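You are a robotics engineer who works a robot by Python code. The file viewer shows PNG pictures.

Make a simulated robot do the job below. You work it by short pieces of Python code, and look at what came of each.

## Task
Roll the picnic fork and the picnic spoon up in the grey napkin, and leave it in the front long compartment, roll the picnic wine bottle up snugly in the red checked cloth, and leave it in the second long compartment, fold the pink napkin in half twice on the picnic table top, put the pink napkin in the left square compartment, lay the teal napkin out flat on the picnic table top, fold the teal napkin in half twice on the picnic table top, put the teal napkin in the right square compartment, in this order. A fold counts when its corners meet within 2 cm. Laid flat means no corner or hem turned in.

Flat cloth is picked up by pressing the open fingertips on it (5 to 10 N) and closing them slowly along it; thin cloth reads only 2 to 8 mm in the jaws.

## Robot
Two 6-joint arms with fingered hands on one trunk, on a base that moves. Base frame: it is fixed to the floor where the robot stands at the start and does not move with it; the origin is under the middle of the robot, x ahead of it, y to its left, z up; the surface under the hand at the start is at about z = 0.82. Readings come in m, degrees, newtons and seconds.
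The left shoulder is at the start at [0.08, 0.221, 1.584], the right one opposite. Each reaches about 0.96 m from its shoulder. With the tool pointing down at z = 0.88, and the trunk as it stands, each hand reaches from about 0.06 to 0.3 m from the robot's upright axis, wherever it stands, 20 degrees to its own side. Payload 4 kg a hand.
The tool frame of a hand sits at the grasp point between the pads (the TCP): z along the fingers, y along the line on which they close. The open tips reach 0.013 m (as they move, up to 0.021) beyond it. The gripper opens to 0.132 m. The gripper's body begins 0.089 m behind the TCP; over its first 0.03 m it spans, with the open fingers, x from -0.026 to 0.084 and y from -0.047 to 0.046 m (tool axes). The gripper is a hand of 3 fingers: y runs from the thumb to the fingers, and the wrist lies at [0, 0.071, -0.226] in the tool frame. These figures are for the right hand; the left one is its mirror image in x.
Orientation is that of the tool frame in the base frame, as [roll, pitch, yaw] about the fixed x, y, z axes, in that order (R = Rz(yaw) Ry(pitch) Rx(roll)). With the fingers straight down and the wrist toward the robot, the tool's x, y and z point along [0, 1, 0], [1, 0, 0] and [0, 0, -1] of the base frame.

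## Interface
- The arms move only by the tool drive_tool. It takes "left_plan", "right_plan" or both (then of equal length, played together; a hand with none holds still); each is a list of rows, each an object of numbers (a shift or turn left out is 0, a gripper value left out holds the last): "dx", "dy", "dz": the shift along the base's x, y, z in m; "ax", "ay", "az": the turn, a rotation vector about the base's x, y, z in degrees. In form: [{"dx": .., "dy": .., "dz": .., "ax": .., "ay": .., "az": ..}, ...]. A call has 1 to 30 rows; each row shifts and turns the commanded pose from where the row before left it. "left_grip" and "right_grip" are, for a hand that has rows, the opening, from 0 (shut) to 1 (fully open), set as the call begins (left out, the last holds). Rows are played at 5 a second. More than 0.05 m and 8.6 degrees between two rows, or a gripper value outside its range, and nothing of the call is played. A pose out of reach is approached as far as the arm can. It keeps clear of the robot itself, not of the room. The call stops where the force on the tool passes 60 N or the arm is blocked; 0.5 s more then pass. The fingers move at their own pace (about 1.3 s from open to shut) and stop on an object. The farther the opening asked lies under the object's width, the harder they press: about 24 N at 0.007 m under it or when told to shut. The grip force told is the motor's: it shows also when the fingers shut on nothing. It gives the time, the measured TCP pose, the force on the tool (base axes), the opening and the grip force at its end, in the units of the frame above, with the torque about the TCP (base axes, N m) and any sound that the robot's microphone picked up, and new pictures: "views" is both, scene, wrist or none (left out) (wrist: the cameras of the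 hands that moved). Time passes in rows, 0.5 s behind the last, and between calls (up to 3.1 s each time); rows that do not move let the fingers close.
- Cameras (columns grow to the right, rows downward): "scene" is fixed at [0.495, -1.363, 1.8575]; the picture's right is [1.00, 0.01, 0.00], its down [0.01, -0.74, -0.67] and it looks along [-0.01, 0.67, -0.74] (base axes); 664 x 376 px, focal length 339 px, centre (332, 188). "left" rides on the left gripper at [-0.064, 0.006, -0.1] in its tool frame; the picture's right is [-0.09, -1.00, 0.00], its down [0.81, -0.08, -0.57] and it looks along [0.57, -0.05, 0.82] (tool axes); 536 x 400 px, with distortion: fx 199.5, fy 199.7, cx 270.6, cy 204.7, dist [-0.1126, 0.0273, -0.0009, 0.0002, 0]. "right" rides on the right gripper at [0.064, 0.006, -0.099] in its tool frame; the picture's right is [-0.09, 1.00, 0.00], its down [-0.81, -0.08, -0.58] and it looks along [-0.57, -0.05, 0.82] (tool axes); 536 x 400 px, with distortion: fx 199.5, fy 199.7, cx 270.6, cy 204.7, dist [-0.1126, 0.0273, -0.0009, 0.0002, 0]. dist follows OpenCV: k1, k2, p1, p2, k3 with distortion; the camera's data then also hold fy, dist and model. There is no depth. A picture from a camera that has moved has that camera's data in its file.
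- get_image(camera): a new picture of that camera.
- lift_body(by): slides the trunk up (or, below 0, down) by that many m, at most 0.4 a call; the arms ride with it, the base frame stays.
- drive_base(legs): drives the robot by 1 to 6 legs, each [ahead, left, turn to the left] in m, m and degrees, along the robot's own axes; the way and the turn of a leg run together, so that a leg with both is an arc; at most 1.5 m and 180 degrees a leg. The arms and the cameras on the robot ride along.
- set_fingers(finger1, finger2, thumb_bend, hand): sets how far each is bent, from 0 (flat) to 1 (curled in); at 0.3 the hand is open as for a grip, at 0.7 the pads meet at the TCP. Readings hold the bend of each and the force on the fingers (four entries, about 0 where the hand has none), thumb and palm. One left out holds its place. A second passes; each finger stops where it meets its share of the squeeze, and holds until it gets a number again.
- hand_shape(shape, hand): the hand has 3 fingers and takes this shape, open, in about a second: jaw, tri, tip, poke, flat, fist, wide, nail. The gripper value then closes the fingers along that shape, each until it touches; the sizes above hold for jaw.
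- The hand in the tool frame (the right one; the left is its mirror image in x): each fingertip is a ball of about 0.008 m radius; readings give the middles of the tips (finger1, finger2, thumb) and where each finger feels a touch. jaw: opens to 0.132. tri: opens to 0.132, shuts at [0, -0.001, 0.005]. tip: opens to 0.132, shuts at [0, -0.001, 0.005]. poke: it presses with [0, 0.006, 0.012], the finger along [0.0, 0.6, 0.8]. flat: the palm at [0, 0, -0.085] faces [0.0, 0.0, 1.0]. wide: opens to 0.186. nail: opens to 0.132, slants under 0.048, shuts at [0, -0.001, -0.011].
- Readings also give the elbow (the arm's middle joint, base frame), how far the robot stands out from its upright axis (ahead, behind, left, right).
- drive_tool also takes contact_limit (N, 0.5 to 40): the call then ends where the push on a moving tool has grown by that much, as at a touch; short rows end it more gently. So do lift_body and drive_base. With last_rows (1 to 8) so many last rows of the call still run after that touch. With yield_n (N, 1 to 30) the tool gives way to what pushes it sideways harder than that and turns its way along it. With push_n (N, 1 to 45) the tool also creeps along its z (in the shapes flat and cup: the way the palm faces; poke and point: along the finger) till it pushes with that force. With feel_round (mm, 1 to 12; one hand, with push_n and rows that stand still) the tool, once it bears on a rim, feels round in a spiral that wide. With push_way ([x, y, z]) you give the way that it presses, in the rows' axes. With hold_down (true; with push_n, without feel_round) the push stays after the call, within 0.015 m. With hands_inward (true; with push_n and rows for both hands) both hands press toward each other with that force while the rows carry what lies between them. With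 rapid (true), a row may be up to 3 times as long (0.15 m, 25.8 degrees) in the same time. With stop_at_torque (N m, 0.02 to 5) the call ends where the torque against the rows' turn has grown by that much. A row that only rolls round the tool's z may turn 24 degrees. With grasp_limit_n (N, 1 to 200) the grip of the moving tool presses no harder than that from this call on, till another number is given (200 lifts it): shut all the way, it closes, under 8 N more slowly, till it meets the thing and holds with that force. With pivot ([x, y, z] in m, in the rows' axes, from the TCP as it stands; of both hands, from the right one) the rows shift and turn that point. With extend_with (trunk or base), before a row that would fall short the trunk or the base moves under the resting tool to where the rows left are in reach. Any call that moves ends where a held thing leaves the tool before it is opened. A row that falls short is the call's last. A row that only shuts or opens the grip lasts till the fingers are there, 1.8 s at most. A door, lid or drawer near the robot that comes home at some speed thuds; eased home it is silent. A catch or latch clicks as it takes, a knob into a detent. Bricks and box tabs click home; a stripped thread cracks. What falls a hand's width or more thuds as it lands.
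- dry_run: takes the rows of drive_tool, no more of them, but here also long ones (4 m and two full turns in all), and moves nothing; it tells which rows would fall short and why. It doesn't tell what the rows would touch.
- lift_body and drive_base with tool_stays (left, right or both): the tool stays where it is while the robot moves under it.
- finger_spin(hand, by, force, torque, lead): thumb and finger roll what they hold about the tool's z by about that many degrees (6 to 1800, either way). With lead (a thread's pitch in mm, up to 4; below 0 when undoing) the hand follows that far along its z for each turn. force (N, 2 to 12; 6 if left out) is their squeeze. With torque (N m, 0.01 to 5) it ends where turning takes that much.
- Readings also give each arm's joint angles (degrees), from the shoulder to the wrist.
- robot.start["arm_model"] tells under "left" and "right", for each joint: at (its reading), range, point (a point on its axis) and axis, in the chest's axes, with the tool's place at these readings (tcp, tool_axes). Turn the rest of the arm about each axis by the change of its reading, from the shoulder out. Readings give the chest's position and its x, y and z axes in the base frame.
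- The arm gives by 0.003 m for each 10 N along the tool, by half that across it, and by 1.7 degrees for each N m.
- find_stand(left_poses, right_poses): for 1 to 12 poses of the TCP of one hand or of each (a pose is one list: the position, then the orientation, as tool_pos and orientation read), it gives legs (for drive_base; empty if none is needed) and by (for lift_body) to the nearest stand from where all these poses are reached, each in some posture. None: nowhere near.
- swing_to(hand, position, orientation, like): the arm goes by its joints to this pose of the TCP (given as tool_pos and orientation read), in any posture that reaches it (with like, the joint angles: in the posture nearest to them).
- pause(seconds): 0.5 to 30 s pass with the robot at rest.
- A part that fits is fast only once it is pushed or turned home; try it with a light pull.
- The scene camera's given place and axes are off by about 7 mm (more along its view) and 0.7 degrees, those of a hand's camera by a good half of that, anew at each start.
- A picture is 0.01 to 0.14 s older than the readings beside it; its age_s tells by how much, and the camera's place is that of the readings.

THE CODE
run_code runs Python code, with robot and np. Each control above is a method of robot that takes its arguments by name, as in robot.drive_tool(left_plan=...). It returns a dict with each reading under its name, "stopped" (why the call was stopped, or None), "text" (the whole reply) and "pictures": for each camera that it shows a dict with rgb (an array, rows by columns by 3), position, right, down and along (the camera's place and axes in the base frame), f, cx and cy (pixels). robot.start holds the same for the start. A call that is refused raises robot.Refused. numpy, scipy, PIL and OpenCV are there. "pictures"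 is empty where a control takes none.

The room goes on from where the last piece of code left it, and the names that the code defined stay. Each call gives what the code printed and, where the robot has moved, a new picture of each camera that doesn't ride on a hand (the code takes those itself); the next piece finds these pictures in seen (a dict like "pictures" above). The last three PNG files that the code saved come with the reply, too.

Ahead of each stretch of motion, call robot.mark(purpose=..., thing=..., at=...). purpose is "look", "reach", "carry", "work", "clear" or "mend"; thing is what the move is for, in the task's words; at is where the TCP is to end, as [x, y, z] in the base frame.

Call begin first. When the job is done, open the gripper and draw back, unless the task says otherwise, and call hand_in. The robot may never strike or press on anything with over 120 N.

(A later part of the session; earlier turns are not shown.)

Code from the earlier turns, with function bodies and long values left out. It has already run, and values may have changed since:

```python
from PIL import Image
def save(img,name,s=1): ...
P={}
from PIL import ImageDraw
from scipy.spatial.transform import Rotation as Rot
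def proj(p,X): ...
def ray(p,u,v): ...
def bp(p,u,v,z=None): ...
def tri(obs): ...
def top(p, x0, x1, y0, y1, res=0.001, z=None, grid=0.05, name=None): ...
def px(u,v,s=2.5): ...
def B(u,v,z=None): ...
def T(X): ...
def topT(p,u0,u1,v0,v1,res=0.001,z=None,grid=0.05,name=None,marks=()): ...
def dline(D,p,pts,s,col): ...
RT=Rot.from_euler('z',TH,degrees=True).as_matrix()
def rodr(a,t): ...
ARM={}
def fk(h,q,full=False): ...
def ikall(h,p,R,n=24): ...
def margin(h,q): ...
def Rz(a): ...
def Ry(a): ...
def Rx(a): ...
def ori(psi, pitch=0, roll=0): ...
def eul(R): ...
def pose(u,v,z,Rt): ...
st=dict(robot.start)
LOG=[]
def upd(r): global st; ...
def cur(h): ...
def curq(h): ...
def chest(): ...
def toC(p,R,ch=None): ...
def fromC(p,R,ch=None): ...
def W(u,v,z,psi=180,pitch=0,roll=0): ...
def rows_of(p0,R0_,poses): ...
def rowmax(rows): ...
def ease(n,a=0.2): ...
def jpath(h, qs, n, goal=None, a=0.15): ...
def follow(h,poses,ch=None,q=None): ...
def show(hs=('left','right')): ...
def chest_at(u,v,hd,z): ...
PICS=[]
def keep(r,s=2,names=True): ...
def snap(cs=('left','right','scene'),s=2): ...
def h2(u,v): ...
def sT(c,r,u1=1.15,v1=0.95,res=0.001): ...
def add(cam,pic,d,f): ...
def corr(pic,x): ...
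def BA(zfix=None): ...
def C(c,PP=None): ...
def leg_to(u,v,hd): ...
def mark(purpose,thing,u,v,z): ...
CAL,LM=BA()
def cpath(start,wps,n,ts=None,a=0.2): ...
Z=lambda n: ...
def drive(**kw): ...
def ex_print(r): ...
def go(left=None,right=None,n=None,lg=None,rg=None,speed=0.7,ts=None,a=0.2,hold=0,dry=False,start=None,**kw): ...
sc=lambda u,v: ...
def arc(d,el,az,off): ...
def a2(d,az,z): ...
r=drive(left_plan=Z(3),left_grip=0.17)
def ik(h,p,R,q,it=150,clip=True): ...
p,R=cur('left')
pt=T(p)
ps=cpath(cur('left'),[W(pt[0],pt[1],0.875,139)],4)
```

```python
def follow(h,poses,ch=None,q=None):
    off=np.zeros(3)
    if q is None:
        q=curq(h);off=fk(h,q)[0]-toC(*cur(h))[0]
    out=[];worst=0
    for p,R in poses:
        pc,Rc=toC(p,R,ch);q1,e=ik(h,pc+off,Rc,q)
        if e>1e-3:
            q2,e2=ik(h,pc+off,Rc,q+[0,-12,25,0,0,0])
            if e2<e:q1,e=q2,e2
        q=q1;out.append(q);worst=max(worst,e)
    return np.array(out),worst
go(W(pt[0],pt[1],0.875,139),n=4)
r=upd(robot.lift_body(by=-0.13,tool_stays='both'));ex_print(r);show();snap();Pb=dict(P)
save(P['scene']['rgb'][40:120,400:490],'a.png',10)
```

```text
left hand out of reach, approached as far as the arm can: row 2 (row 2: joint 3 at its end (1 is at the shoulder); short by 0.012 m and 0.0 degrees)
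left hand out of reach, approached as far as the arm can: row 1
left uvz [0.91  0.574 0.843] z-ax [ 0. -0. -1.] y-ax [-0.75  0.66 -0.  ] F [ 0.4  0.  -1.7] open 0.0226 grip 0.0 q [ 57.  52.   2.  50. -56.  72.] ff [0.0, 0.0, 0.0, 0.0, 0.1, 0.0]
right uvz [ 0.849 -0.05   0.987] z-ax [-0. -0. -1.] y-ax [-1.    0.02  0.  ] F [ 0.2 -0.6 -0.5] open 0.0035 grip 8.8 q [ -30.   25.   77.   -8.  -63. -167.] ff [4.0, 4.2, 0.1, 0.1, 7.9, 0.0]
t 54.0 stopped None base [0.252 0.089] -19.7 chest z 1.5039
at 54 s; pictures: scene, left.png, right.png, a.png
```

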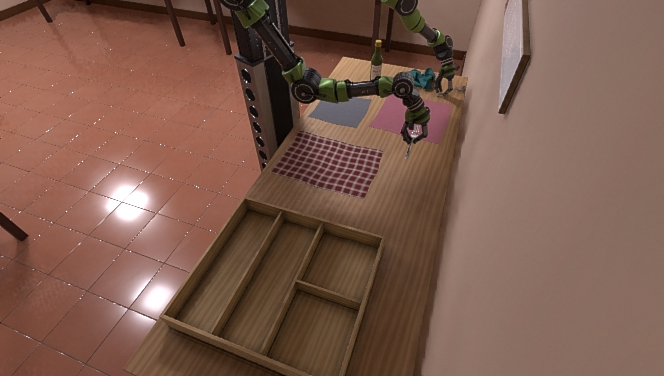

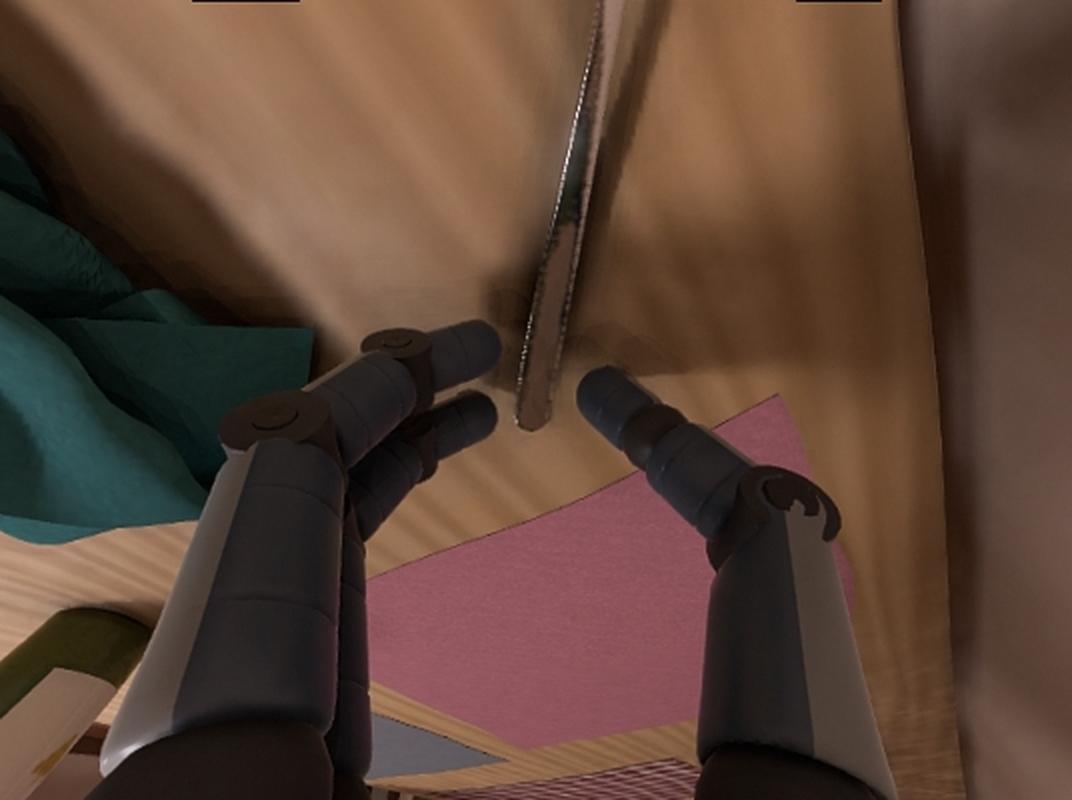

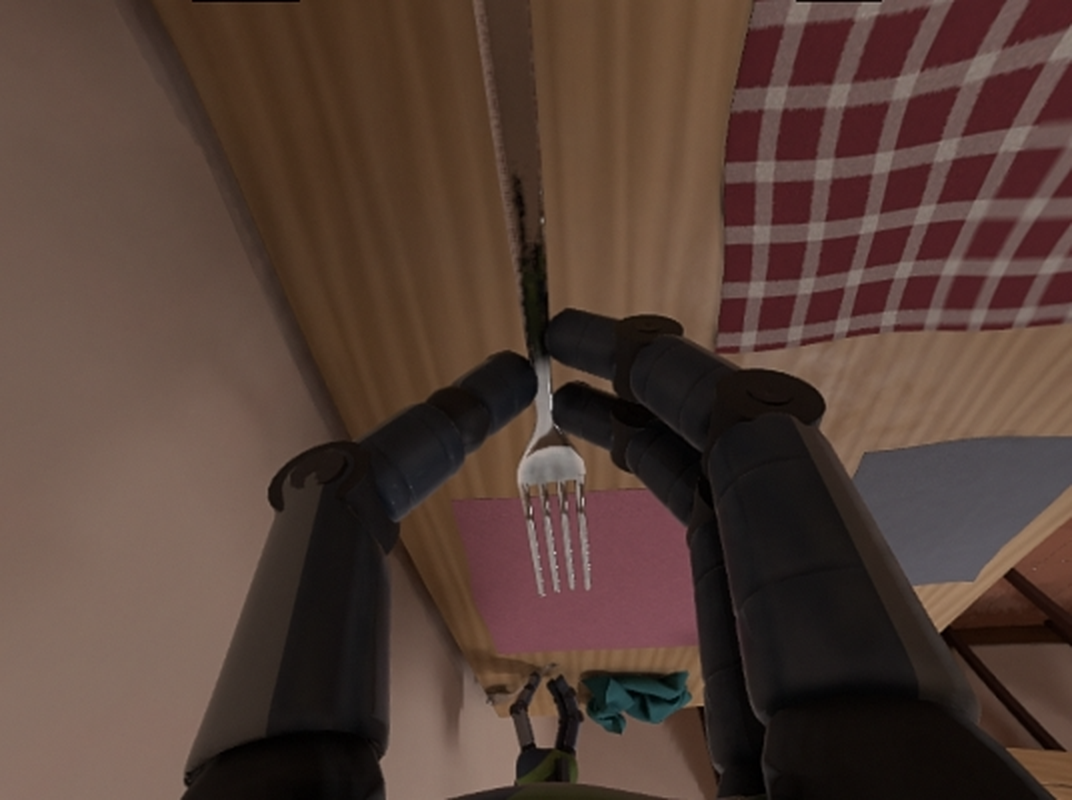

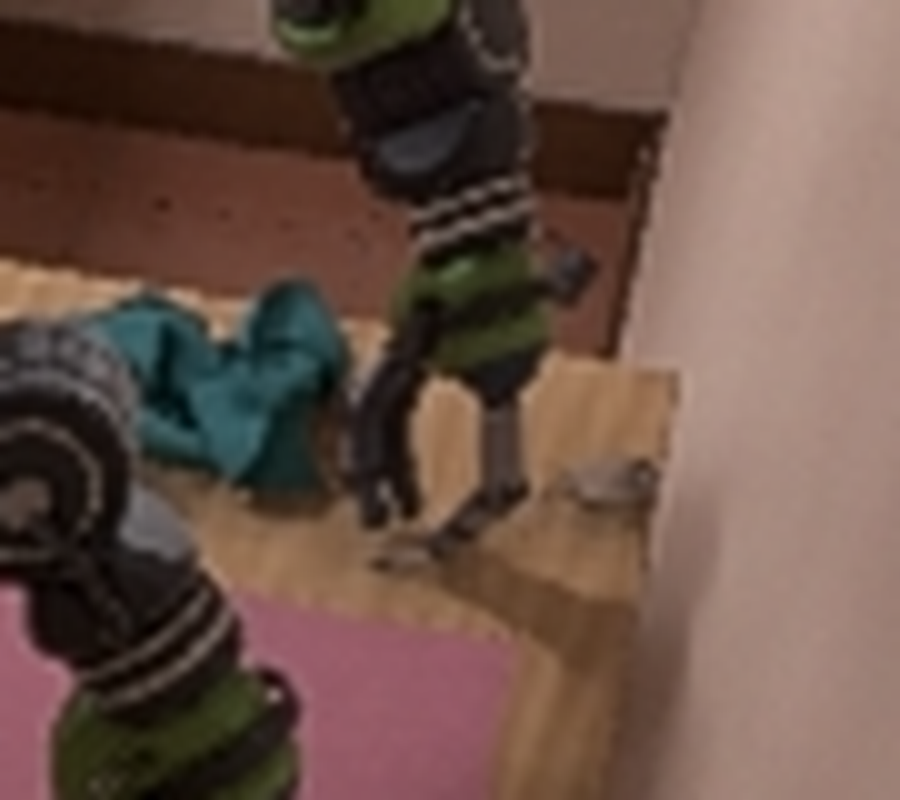

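```python
e_=T(bp(C('left'),*h2(531,428),0.826));m_=T(bp(C('left'),*h2(610,5),0.83));d_=(m_-e_);d_[2]=0;d_/=np.linalg.norm(d_);print(e_,m_,d_,e_+0.125*d_)
g=e_+0.085*d_;psl=180-np.degrees(np.arctan2(d_[0],d_[1]));print(g,psl)
tg=W(g[0]-0.012,g[1],1.02,psl+3)
sol=ikall('left',*toC(*tg),16);print(sol)
qg=[q for q in sol if q[4]<0 and q[2]>20][0]
for p_,R_ in jpath('left',[qg],10,a=0):print(T(p_))
```

```text
[0.894 0.555 0.826] [0.976 0.638 0.83 ] [0.703 0.711 0.   ] [0.982 0.644 0.826]
[0.954 0.616 0.826] 135.35262320834102
[array([ 58.143,  43.106,  51.6  ,  39.268, -87.231, 100.597]), array([  58.155,   43.111,   51.592, -140.728,   87.248,  -79.413])]
[0.922 0.58  0.858]
[0.932 0.586 0.874]
[0.94  0.591 0.891]
[0.945 0.596 0.908]
[0.949 0.601 0.926]
[0.952 0.605 0.944]
[0.952 0.608 0.963]
[0.95  0.611 0.982]
[0.947 0.614 1.001]
[0.942 0.616 1.02 ]
at 54 s; pictures: none, as the robot has not moved
```

```python
def swing(h,tg,q):
    like=[float(q[0]),float(q[1]),0.0,*map(float,q[2:])]
    r=upd(robot.swing_to(hand=h,position=[float(x) for x in tg[0]],orientation=[float(x) for x in eul(tg[1])],like=like));ex_print(r);return r
mark('mend','picnic spoon',g[0],g[1],0.84)
tg=W(g[0]-0.012,g[1]+0.008,1.01,psl+1)
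swing('left',tg,qg);show()
r=upd(robot.lift_body(by=-0.12));ex_print(r);show();snap();Pc=dict(P)
```

```text
left uvz [0.942 0.623 1.01 ] z-ax [-0. -0. -1.] y-ax [-0.72  0.69 -0.  ] F [0.1 0.4 0.4] open 0.0226 grip 0.0 q [ 59.  44.  48.  40. -87.  97.] ff [0.1, 0.0, 0.0, 0.0, 0.1, 0.0]
right uvz [ 0.849 -0.05   0.987] z-ax [-0. -0. -1.] y-ax [-1.    0.02  0.  ] F [-0.3 -0.2 -0.5] open 0.0039 grip 9.1 q [ -30.   25.   77.   -8.  -63. -167.] ff [4.4, 3.9, 0.0, 0.0, 8.2, 0.1]
t 56.8 stopped None base [0.252 0.089] -19.7 chest z 1.5043
left uvz [0.941 0.624 0.891] z-ax [ 0. -0. -1.] y-ax [-0.72  0.69 -0.  ] F [ 0.2 -0.5 -0.3] open 0.0226 grip 0.1 q [ 59.  44.  48.  40. -88.  97.] ff [0.1, 0.0, 0.0, 0.0, 0.0, 0.0]
right uvz [ 0.849 -0.05   0.868] z-ax [-0. -0. -1.] y-ax [-1.    0.02  0.  ] F [-0.1 -0.3 -0.6] open 0.0039 grip 8.9 q [ -30.   25.   77.   -8.  -63. -167.] ff [4.4, 4.0, 0.1, 0.1, 8.3, 0.1]
t 58.9 stopped None base [0.252 0.089] -19.7 chest z 1.3829
at 59 s; pictures: scene, left.png, right.png
```

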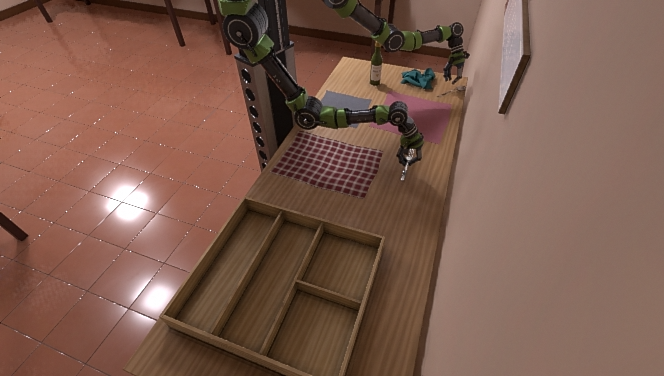

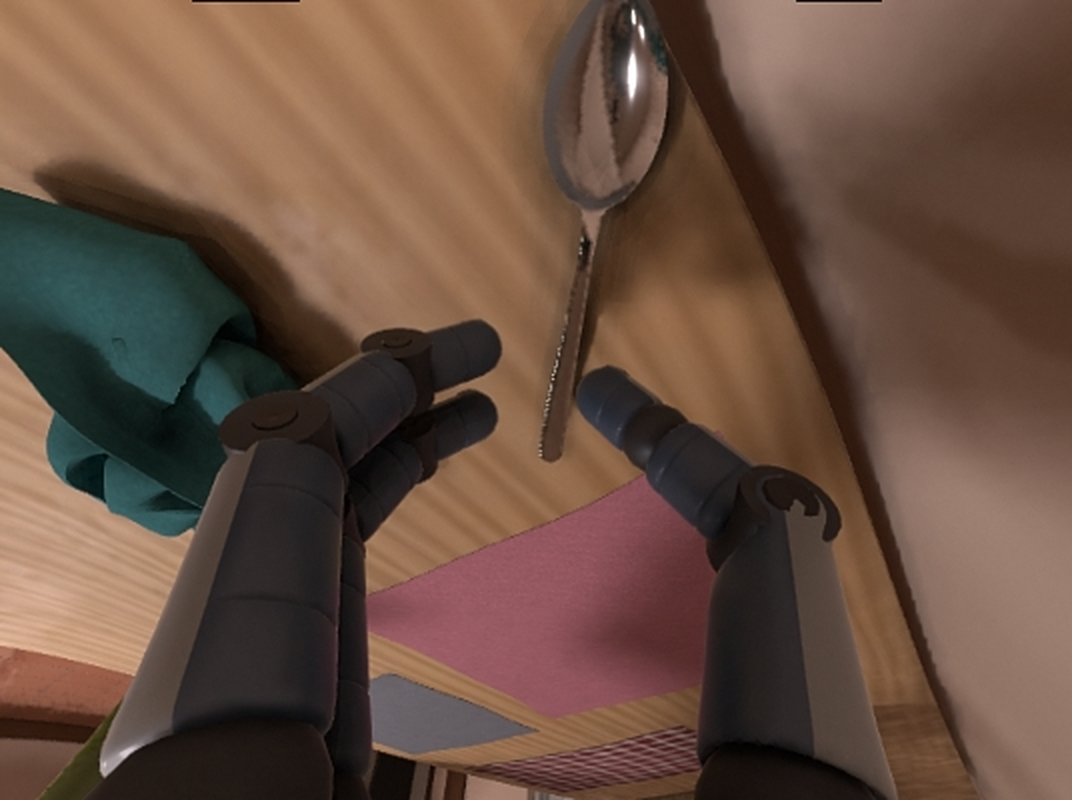

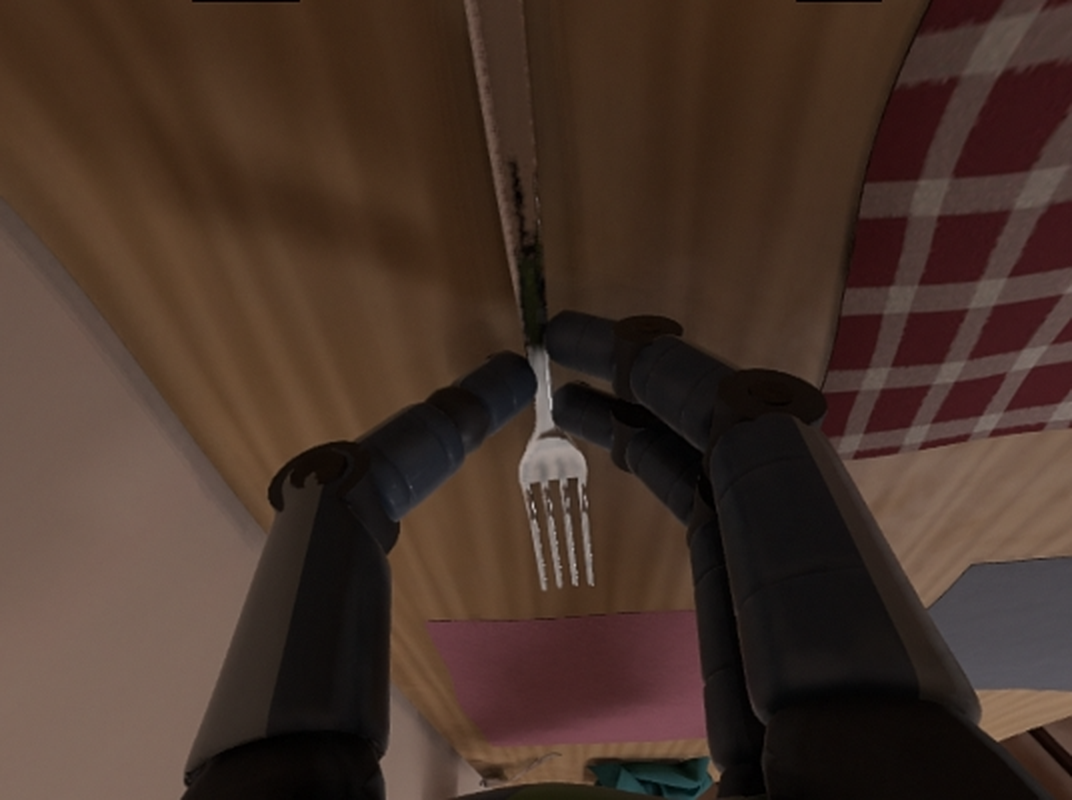

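```python
ZT=0.822
n_=T(bp(C('left'),*h2(592,222),0.839));e_=T(bp(C('left'),*h2(550,461),0.824));m_=T(bp(C('left'),*h2(578,290),0.838));print(n_,e_,m_,np.linalg.norm(n_-e_))
ds=(e_-n_);ds[2]=0;ds/=np.linalg.norm(ds);gs=n_+0.019*ds;psl=180-np.degrees(np.arctan(ds[0]/ds[1]));print(gs,psl)
def tiltabout(Rm,axT,deg):return Rot.from_rotvec(RT@np.array(axT)/np.linalg.norm(axT)*np.radians(deg)).as_matrix()@Rm
pw,Rw=W(gs[0],gs[1],0.8435,psl)
Rw=tiltabout(Rw,np.cross(-ds,[0,0,1]),3.0)
print('camera-side finger z',(pw+Rw@[-0.012,0.01,0.005])[2],'other',(pw+Rw@[0.012,0.01,0.005])[2])
go([(pw+[0,0,0.02],Rw),(pw,Rw)],n=7);show(('left',));snap(('left',))
```

```text
[0.982 0.644 0.839] [0.893 0.553 0.824] [0.963 0.626 0.838] 0.12774892769677995
[0.969 0.63  0.839] 135.4747589546126
camera-side finger z 0.8391348838011424 other 0.8378788208513117
left uvz [0.972 0.629 0.843] z-ax [ 0.03  0.03 -1.  ] y-ax [-0.71  0.7   0.  ] F [0.2 0.8 0.5] open 0.0226 grip 0.1 q [ 58.  57.  16.  42. -70.  82.] ff [0.1, 0.1, 0.1, 0.0, 0.0, 0.0]
t 61.3 stopped None base [0.252 0.089] -19.7 chest z 1.383
at 61 s; pictures: scene, left.png
```

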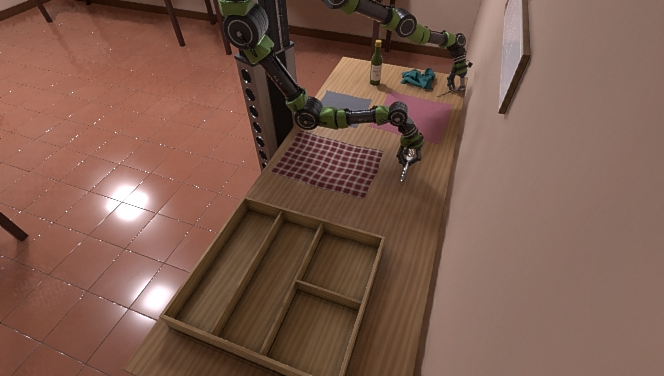

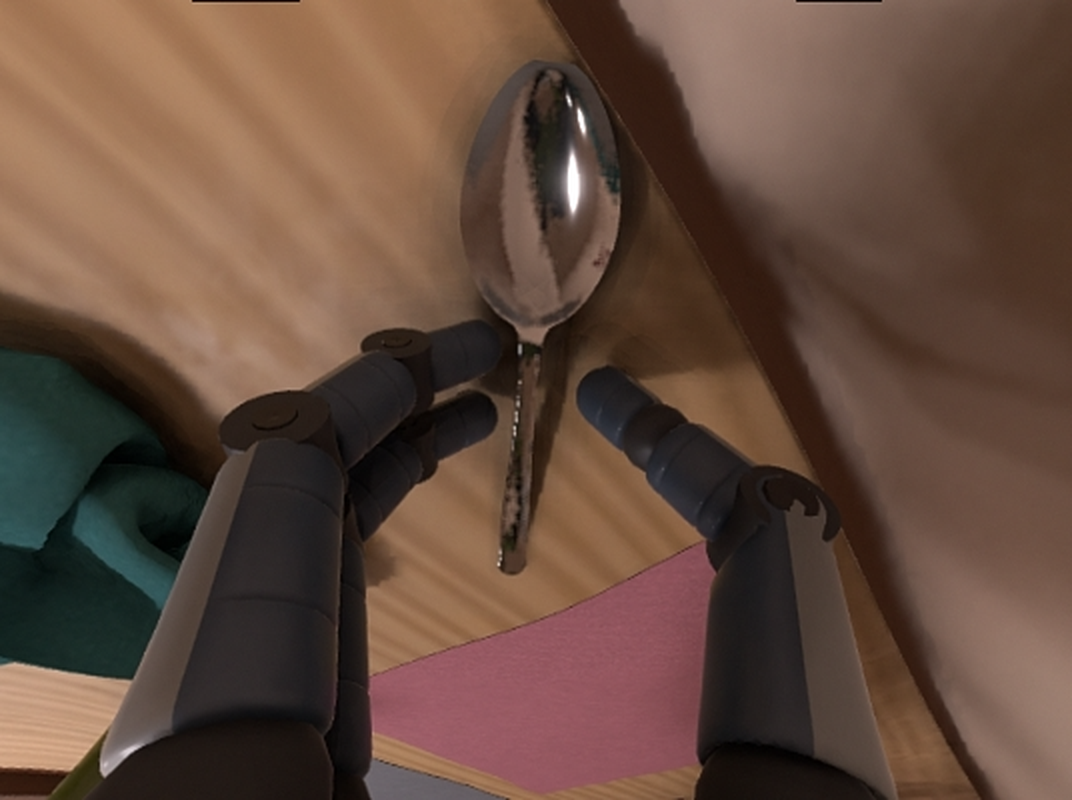

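```python
p,R=cur('left')
n2=T(bp(C('left'),*h2(531,340),0.839));m2=T(bp(C('left'),*h2(522,420),0.837));print(n2,m2,R.T@(B(*n2)-p),R.T@(B(*m2)-p))
X,e=tri([(C('left',Pc),*h2(592,222)),(C('left'),*h2(531,340))]);print(T(X),e)
pn=p+R@[0.0045,0.0035,0];pn[2]=0.8432
go((pn,Rw),n=3)
r=drive(left_plan=Z(3),left_grip=0,grasp_limit_n=9);show(('left',));snap(('left',));print(st['left_fingertips'],st.get('left_touch'))
```

```text
[0.981 0.645 0.839] [0.961 0.625 0.837] [-0.017  0.004  0.005] [0.011 0.005 0.005]
[0.982 0.645 0.841] [np.float64(0.0005732018792623817), np.float64(0.0005732018792624496)]
left uvz [0.966 0.629 0.846] z-ax [ 0.04  0.04 -1.  ] y-ax [-0.72  0.7  -0.01] F [ 0.5 -0.9  5.6] open 0.0001 grip 7.0 q [ 58.  51.  28.  41. -74.  86.] ff [2.5, 0.0, 0.1, 0.0, 8.9, 0.0]
t 64.4 stopped None base [0.252 0.089] -19.7 chest z 1.3831
[[-0.0121, 0.0058, 0.005], [0.0122, 0.0065, 0.0036], [0.0001, -0.0046, 0.0023]] [[-0.0097, 0.0003, 0.0079], None, [0.0003, -0.0025, 0.009]]
at 64 s; pictures: scene, left.png
```

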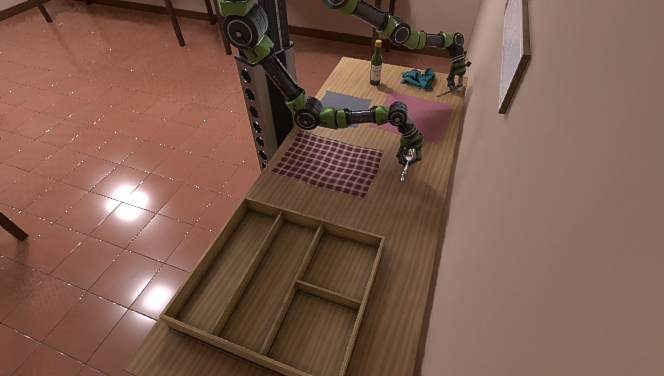

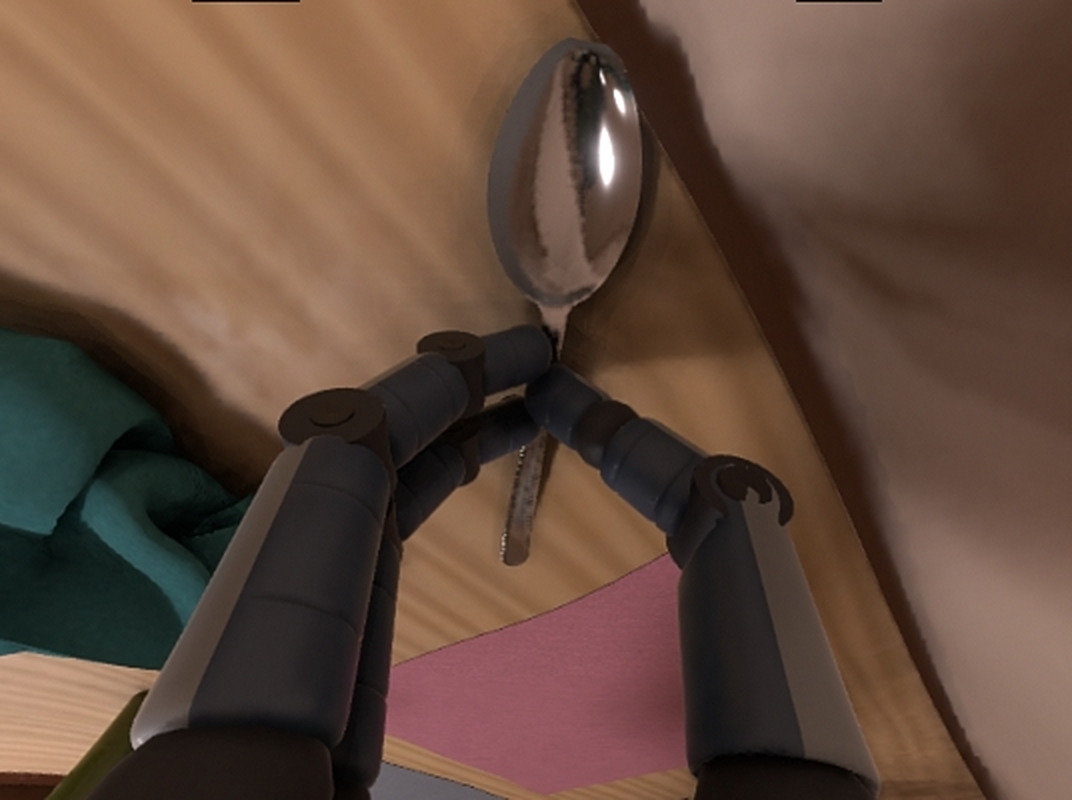

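```python
for l in LOG[-3:]:print(T(l['left_tool_pos']).round(4),l['left_orientation'],l['left_fingertips'])
p,R=cur('left')
for t in st['left_touch']:
    if t:print('touch',T(p+R@np.array(t)).round(4))
for l in LOG:
    if l.get('left_touch') and l['t']<45:
        p_=np.array(l['left_tool_pos']);R_=Rot.from_euler('xyz',l['left_orientation'],degrees=True).as_matrix()
        print(l['t'],T(p_).round(4),[None if t is None else T(p_+R_@np.array(t)).round(4) for t in l['left_touch']])
for l in LOG:
    if l.get('right_touch') and l['t']<40:
        p_=np.array(l['right_tool_pos']);R_=Rot.from_euler('xyz',l['right_orientation'],degrees=True).as_matrix()
        print('R',l['t'],T(p_).round(4),[None if t is None else T(p_+R_@np.array(t)).round(4) for t in l['right_touch']])
# side view of the spoon while it was held on edge
pe=[x for x in PICS if x[1]=='left' and abs(x[0]-39.0)<0.2][0][2]
l=[l for l in LOG if abs(l['t']-39.0)<0.2][0];zc=l['left_tool_pos'][2]-0.004
topT(corr(pe,CAL['left']),0.94,1.01,0.51,0.74,res=0.0002,z=zc,grid=0.01,name='a.png')
```

```text
[0.972 0.629 0.843] [179.9, 2.6, -153.3] [[-0.0118, 0.0194, 0.0054], [0.0123, 0.0189, 0.0052], [0.0, -0.0207, 0.0044]]
[0.967 0.629 0.842] [-179.8, 3.1, -153.3] [[-0.0118, 0.0194, 0.0054], [0.0123, 0.0189, 0.0052], [0.0, -0.0207, 0.0044]]
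[0.966 0.629 0.846] [-179.6, 3.2, -153.2] [[-0.0121, 0.0058, 0.005], [0.0122, 0.0065, 0.0036], [0.0001, -0.0046, 0.0023]]
touch [0.973 0.636 0.838]
touch [0.968 0.627 0.837]
21.6 [0.977 0.628 0.818] [None, None, array([0.998, 0.625, 0.82 ])]
24.8 [0.976 0.629 0.816] [None, array([0.972, 0.619, 0.824]), array([0.978, 0.629, 0.823])]
37.2 [0.965 0.635 0.839] [array([0.965, 0.647, 0.839]), array([0.962, 0.624, 0.837]), array([0.965, 0.634, 0.84 ])]
39.0 [0.966 0.637 0.87 ] [array([0.966, 0.648, 0.869]), array([0.964, 0.626, 0.867]), array([0.965, 0.636, 0.869])]
R 21.6 [ 0.847 -0.067  0.818] [None, None, array([ 0.868, -0.067,  0.82 ])]
R 24.8 [ 0.847 -0.068  0.817] [array([ 0.844, -0.079,  0.827]), array([ 0.844, -0.057,  0.828]), array([ 0.854, -0.068,  0.827])]
R 35.4 [ 0.849 -0.05   0.835] [None, array([ 0.834, -0.037,  0.82 ]), array([ 0.869, -0.049,  0.82 ])]
R 37.2 [ 0.85  -0.05   0.835] [array([ 0.846, -0.06 ,  0.828]), array([ 0.846, -0.037,  0.83 ]), array([ 0.854, -0.05 ,  0.831])]
R 39.0 [ 0.849 -0.05   0.867] [array([ 0.846, -0.061,  0.863]), array([ 0.847, -0.037,  0.864]), array([ 0.853, -0.05 ,  0.863])]
at 64 s; pictures: a.png
```

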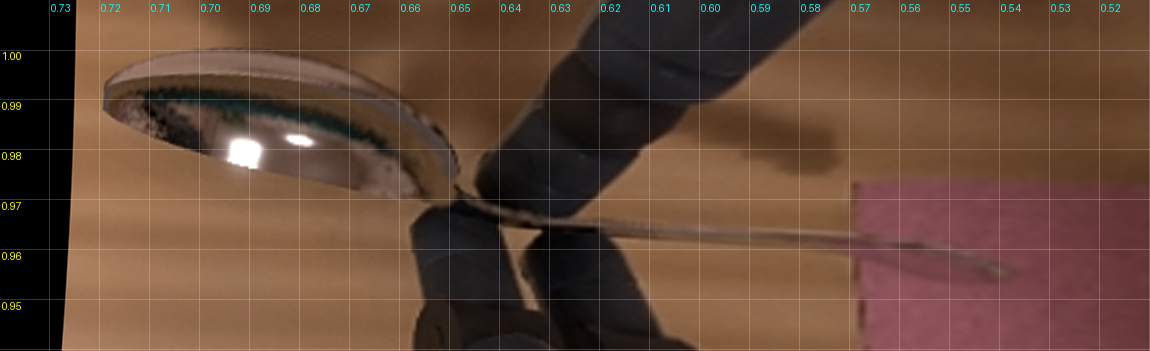

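```python
ZT=0.821
n2=T(bp(C('left'),*h2(556,312),0.839));e2=T(bp(C('left'),*h2(515,564),0.824));print(n2,e2)
ds=(e2-n2);ds[2]=0;ds/=np.linalg.norm(ds);psl=180-np.degrees(np.arctan(ds[0]/ds[1]))
mid=n2+0.046*ds;mid[2]=0.8358
_,Rw=W(0,0,0,psl);Rw=tiltabout(Rw,np.cross(-ds,[0,0,1]),11)
Rw=Rw@Rx(17)
pw=B(*mid)-Rw@[0,0,0.0045]
for nme,t in dict(f1=[-0.012,0.016,0.005],f2=[0.012,0.016,0.005],th=[0,-0.017,0.004],wrist=[0,0.071,-0.226],cam=[-0.084,0,-0.1]).items():print(nme,T(pw+Rw@t))
p,R=cur('left')
ps=go([(pw+[0,0,0.005],Rw),(pw,Rw)],n=8,dry=True)
Q,_=follow('left',ps['left']);pp,RR,axs,pts=fk('left',Q[-1],True);print([T(fromC(x,np.eye(3))[0]) for x in pts])
```

```text
[0.984 0.644 0.839] [0.889 0.554 0.824]
f1 [0.95  0.633 0.833]
f2 [0.933 0.616 0.828]
th [0.961 0.6   0.841]
wrist [0.83  0.685 1.032]
cam [0.976 0.679 0.95 ]
left n 8 ik err 0.0 margin 30.2 maxdq 5.9 end [ 64.  38.  46.  58. -81.  75.]
every row is in reach
[array([0.396, 0.273, 1.487]), array([0.396, 0.273, 1.383]), array([0.584, 0.453, 1.11 ]), array([0.659, 0.525, 1.06 ]), array([0.826, 0.686, 1.034]), array([0.871, 0.648, 0.997])]
at 64 s; pictures: scene
```

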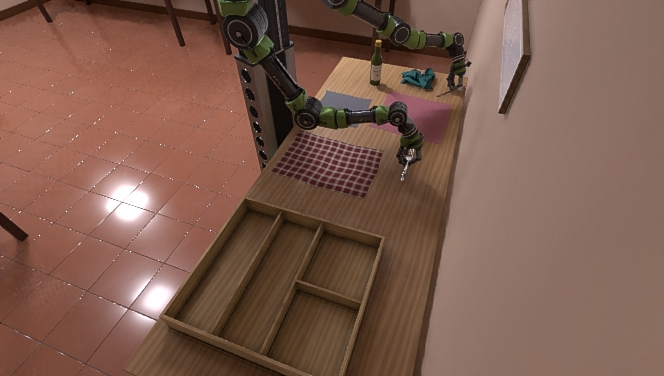

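```python
drive(left_plan=Z(2),left_grip=0.14)
go([(pw+[0,0,0.005],Rw),(pw,Rw)],n=8);show(('left',));snap(('left',));print(st['left_fingertips'])
p,R=cur('left');c=C('left')
I=Image.fromarray(P['left']['rgb']).resize((1072,800),Image.LANCZOS);D=ImageDraw.Draw(I)
for t in [[0,0,0.0045],[-0.012,0,0.0045],[0.012,0,0.0045]]:
    q=(proj(c,p+R@t)+.5)*2-.5;D.ellipse([q[0]-2,q[1]-2,q[0]+2,q[1]+2],outline=(0,255,0))
I.crop((340,100,740,600)).resize((800,1000)).save('left.png')
```

```text
left uvz [0.948 0.615 0.839] z-ax [ 0.34 -0.08 -0.94] y-ax [-0.62  0.73 -0.29] F [-1.5  0.6  5.4] open 0.0197 grip 0.0 q [ 64.  38.  46.  58. -81.  75.] ff [0.0, 4.8, 0.0, 0.1, 0.0, 0.0]
t 69.0 stopped None base [0.252 0.089] -19.7 chest z 1.383
[[-0.0116, 0.0173, 0.0045], [0.0122, 0.0166, 0.004], [0.0005, -0.019, 0.0037]]
at 69 s; pictures: scene, left.png
```

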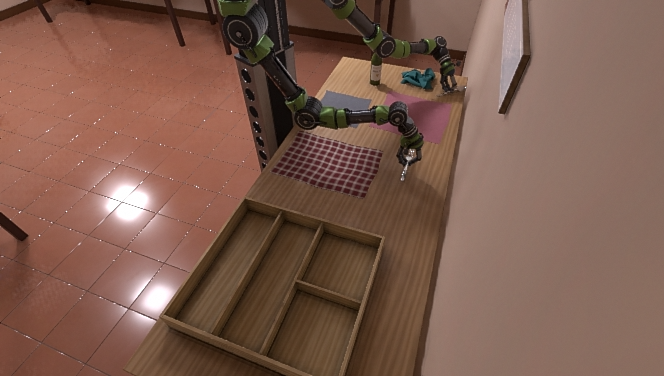

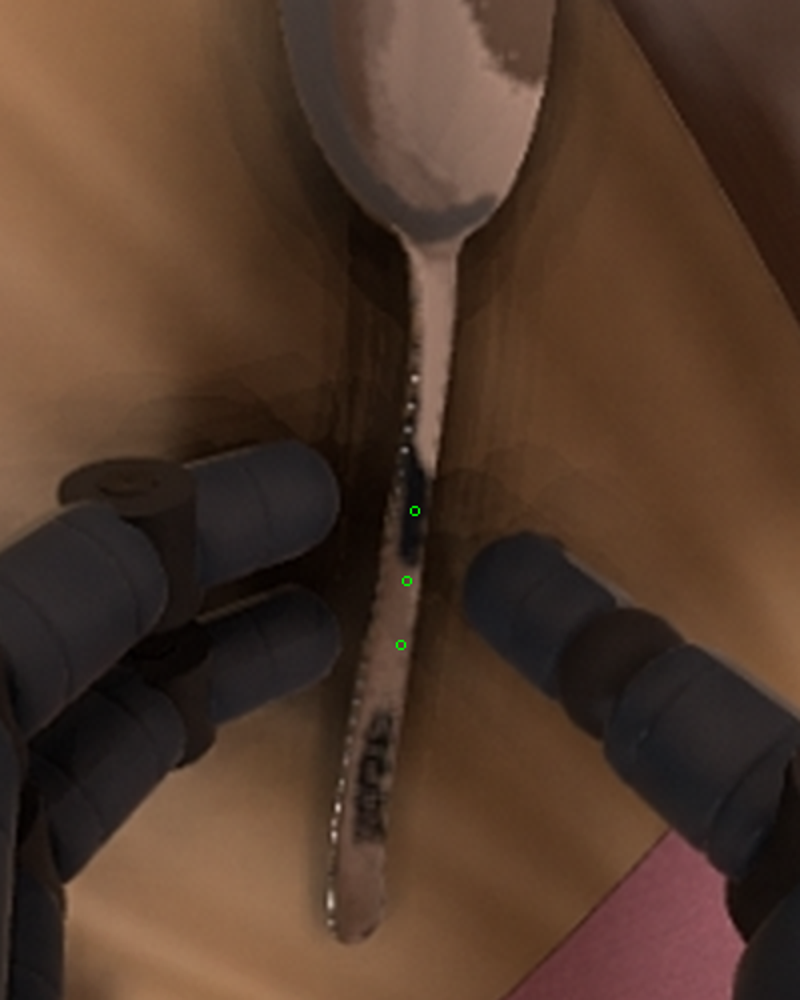

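```python
def touches(h):
    p,R=cur(h);print(h,'tips',st[h+'_fingertips'],'touch',LOG[-1].get(h+'_touch'))
r=drive(left_plan=[dict(dz=0.001)]+Z(2),left_grip=0,grasp_limit_n=18);show(('left',));touches('left');snap(('left',));save(P['left']['rgb'],'a.png',2)
```

```text
left uvz [0.95  0.614 0.839] z-ax [ 0.33 -0.08 -0.94] y-ax [-0.62  0.73 -0.29] F [-0.4  1.1  2.4] open 0.0051 grip 4.7 q [ 64.  38.  46.  58. -80.  75.] ff [1.5, 1.7, 0.0, 0.0, 3.6, 0.1]
t 70.3 stopped None base [0.252 0.089] -19.7 chest z 1.3831
left tips [[-0.0119, 0.0072, 0.0053], [0.0121, 0.0079, 0.0044], [-0.0001, -0.0098, 0.0036]] touch [[-0.0111, 0.0016, 0.0065], [0.0128, 0.002, 0.0057], [0.0003, -0.005, 0.0084]]
at 70 s; pictures: scene, left.png, a.png
```

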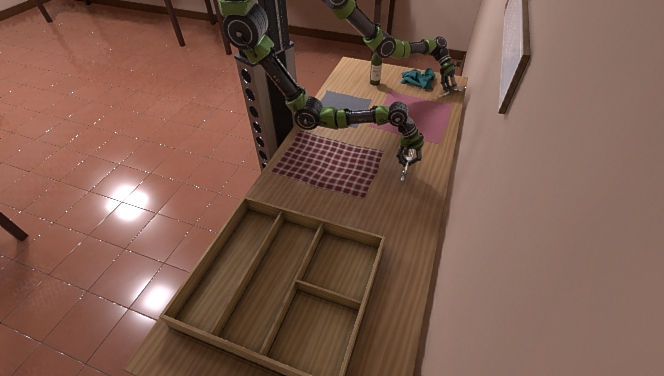

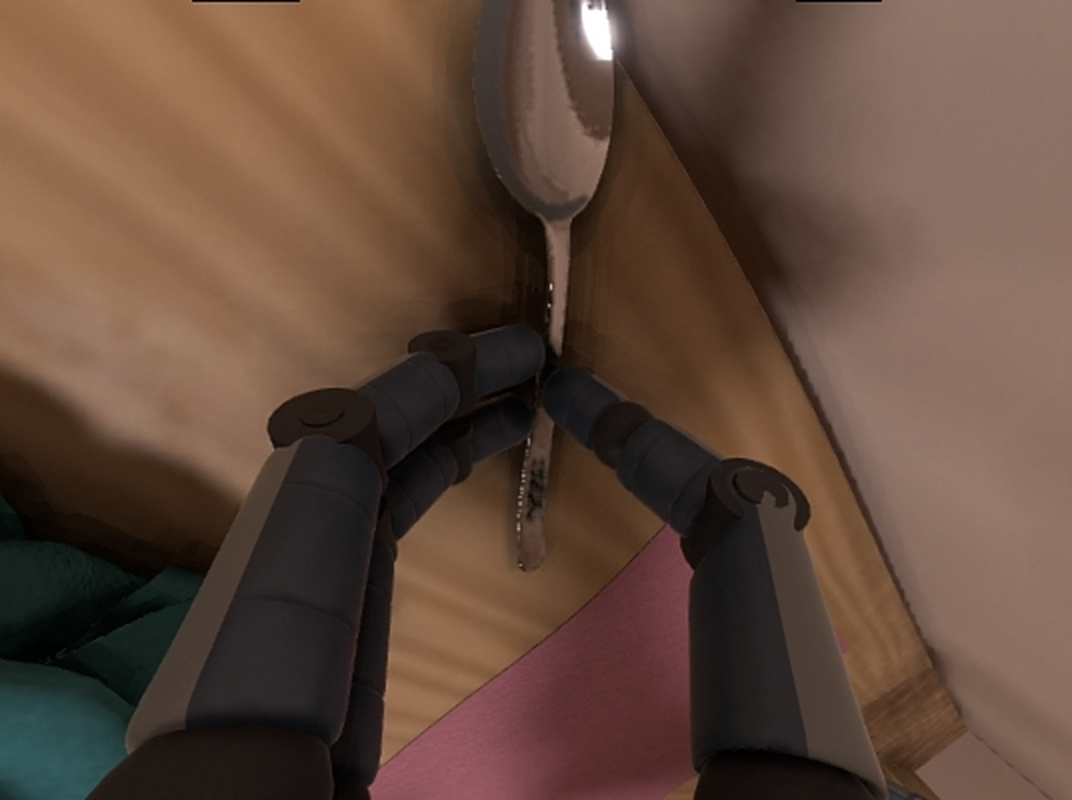

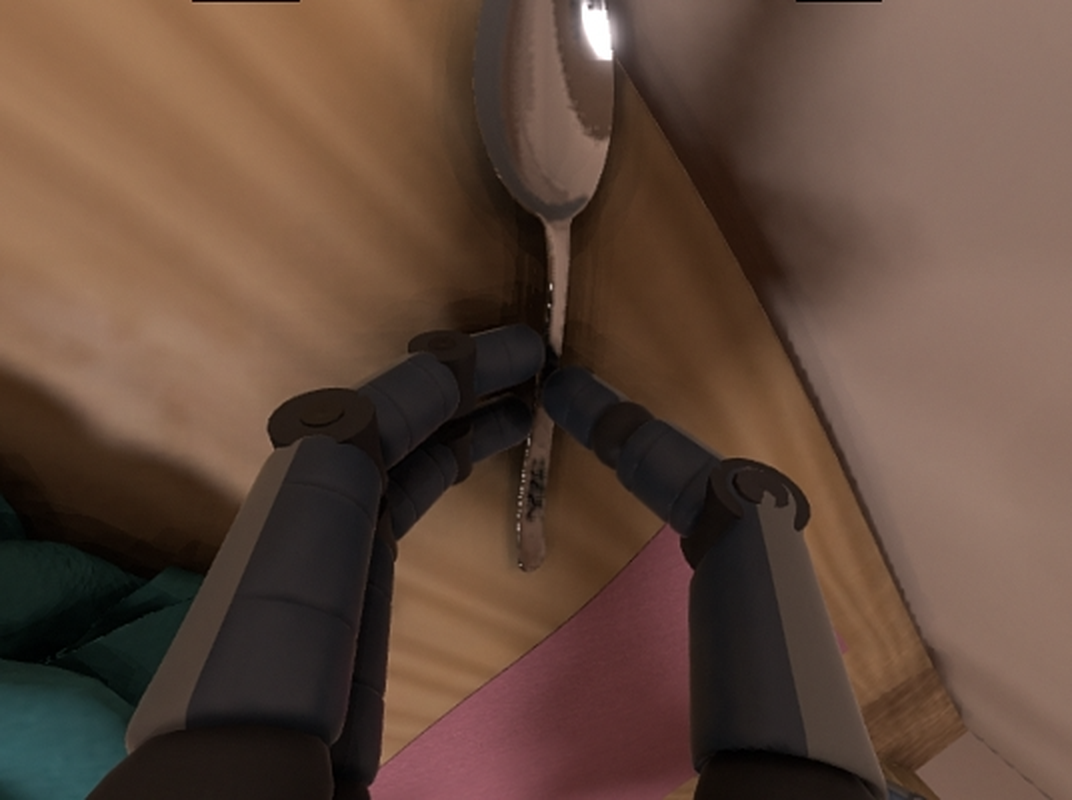

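```python
p,R=cur('left');tc=np.array([T(p+R@np.array(t)) for t in LOG[-1]['left_touch']]);print(tc.round(4))
mid=(tc[0]+tc[1])/4+tc[2]/2;mid[2]=0.8318;print(mid)
_,Rw=W(0,0,0,psl);Rw=tiltabout(Rw,np.cross(-ds,[0,0,1]),9)
pw=B(*mid)-Rw@[0,0,0.0045]
go((pw,Rw),n=5,lg=0.11,hold=1);show(('left',));print(T(pw))
r=drive(left_plan=Z(4),left_grip=0,grasp_limit_n=12);show(('left',));touches('left');snap(('left',))
```

```text
[[0.959 0.622 0.835]
 [0.941 0.606 0.831]
 [0.955 0.609 0.833]]
[0.952 0.612 0.832]
left uvz [0.951 0.61  0.835] z-ax [ 0.12  0.11 -0.99] y-ax [-0.69  0.73 -0.  ] F [ 0.8 -0.7  2.4] open 0.013 grip 0.0 q [ 57.  38.  51.  40. -78.  88.] ff [0.1, 2.4, 0.0, 0.0, 0.1, 0.1]
t 72.1 stopped None base [0.252 0.089] -19.7 chest z 1.3831
[0.952 0.611 0.836]
left uvz [0.951 0.61  0.835] z-ax [ 0.12  0.11 -0.99] y-ax [-0.69  0.73 -0.  ] F [-0.8  0.7  3.4] open 0.0067 grip 12.3 q [ 57.  38.  51.  40. -78.  88.] ff [5.1, 7.8, 0.0, 0.0, 11.0, 0.0]
t 73.6 stopped None base [0.252 0.089] -19.7 chest z 1.3831
left tips [[-0.0126, 0.0082, 0.0054], [0.0121, 0.0092, 0.0039], [0.0004, -0.0113, 0.0031]] touch [[-0.0111, 0.0038, 0.0043], [0.013, 0.0048, 0.0067], [0.0001, -0.0056, 0.0051]]
at 74 s; pictures: scene, left.png
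```

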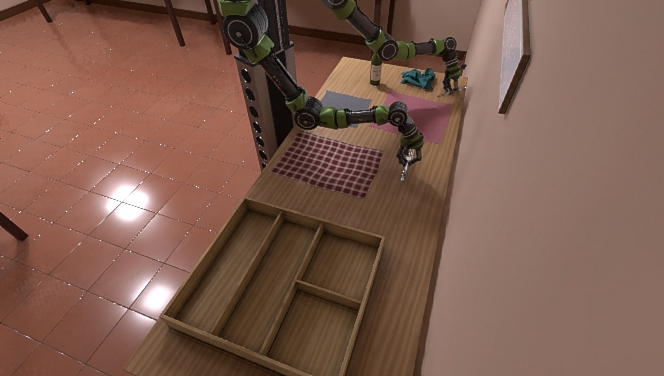

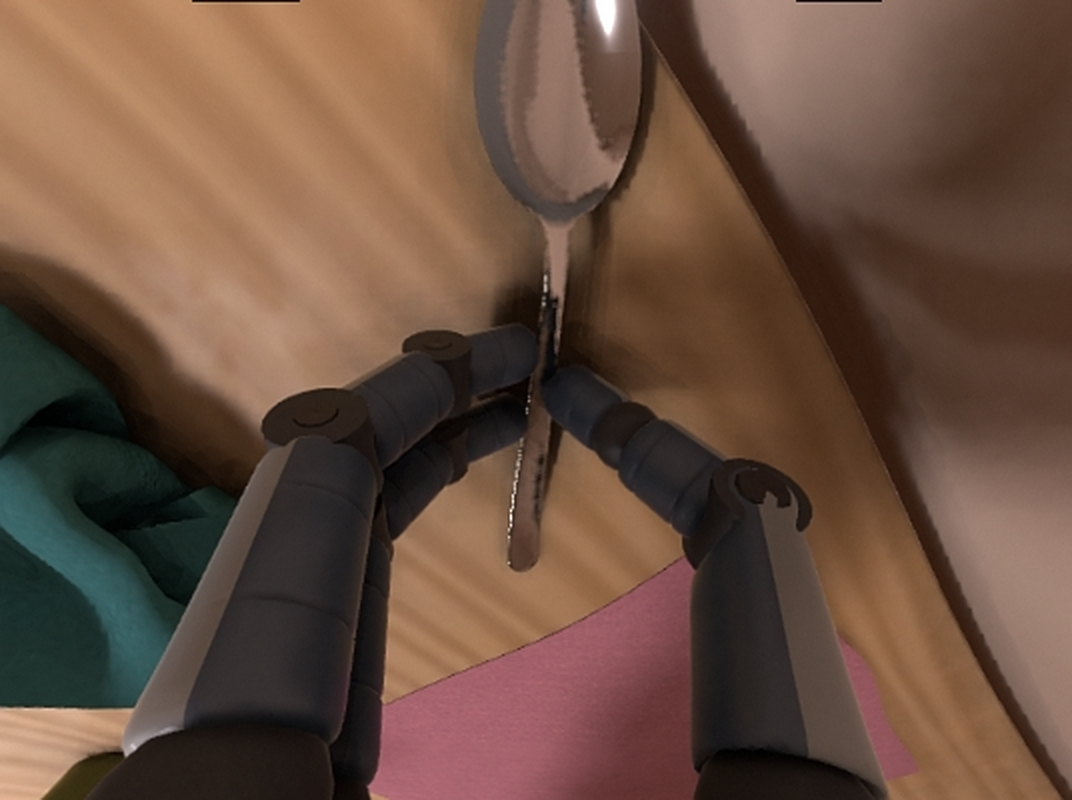

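```python
p,R=cur('left');pt=T(p);RS0=RT.T@R;PSI_S=psl;print(psl)
mark('carry','picnic spoon',0.492,0.30,0.84)
go([(B(*(pt+[0,0,0.012])),R),(B(*(pt+[-0.01,-0.01,0.028])),R),(B(*(pt+[-0.05,-0.07,0.04])),R)],n=11,ts=[0,0.25,0.5,1]);show();touches('left');snap(('left',))
```

```text
133.52525110314116
STOPPED stopped in row 7 (left hand): the held thing left the tool; the commanded pose is now the measured one
stopped in row 7 (left hand): the held thing left the tool; the commanded pose is now the measured one
left uvz [0.945 0.605 0.857] z-ax [ 0.12  0.11 -0.99] y-ax [-0.69  0.72 -0.  ] F [ 0.3  0.9 -0.3] open 0.0002 grip 8.5 q [ 57.  35.  58.  40. -82.  91.] ff [0.0, 0.0, 0.1, 0.0, 0.0, 0.0]
right uvz [ 0.848 -0.05   0.866] z-ax [-0. -0. -1.] y-ax [-1.    0.02  0.  ] F [ 0.5  0.1 -0.8] open 0.0031 grip 9.1 q [ -30.   25.   78.   -8.  -63. -167.] ff [3.9, 3.8, 0.0, 0.0, 7.6, 0.0]
t 75.3 stopped stopped in row 7 (left hand): the held thing left the tool; the commanded pose is now the measured one base [0.252 0.089] -19.7 chest z 1.3831
left tips [[-0.0111, 0.005, 0.0049], [0.0119, 0.0049, 0.005], [0.0003, -0.0053, 0.0034]] touch None
at 75 s; pictures: scene, left.png
```

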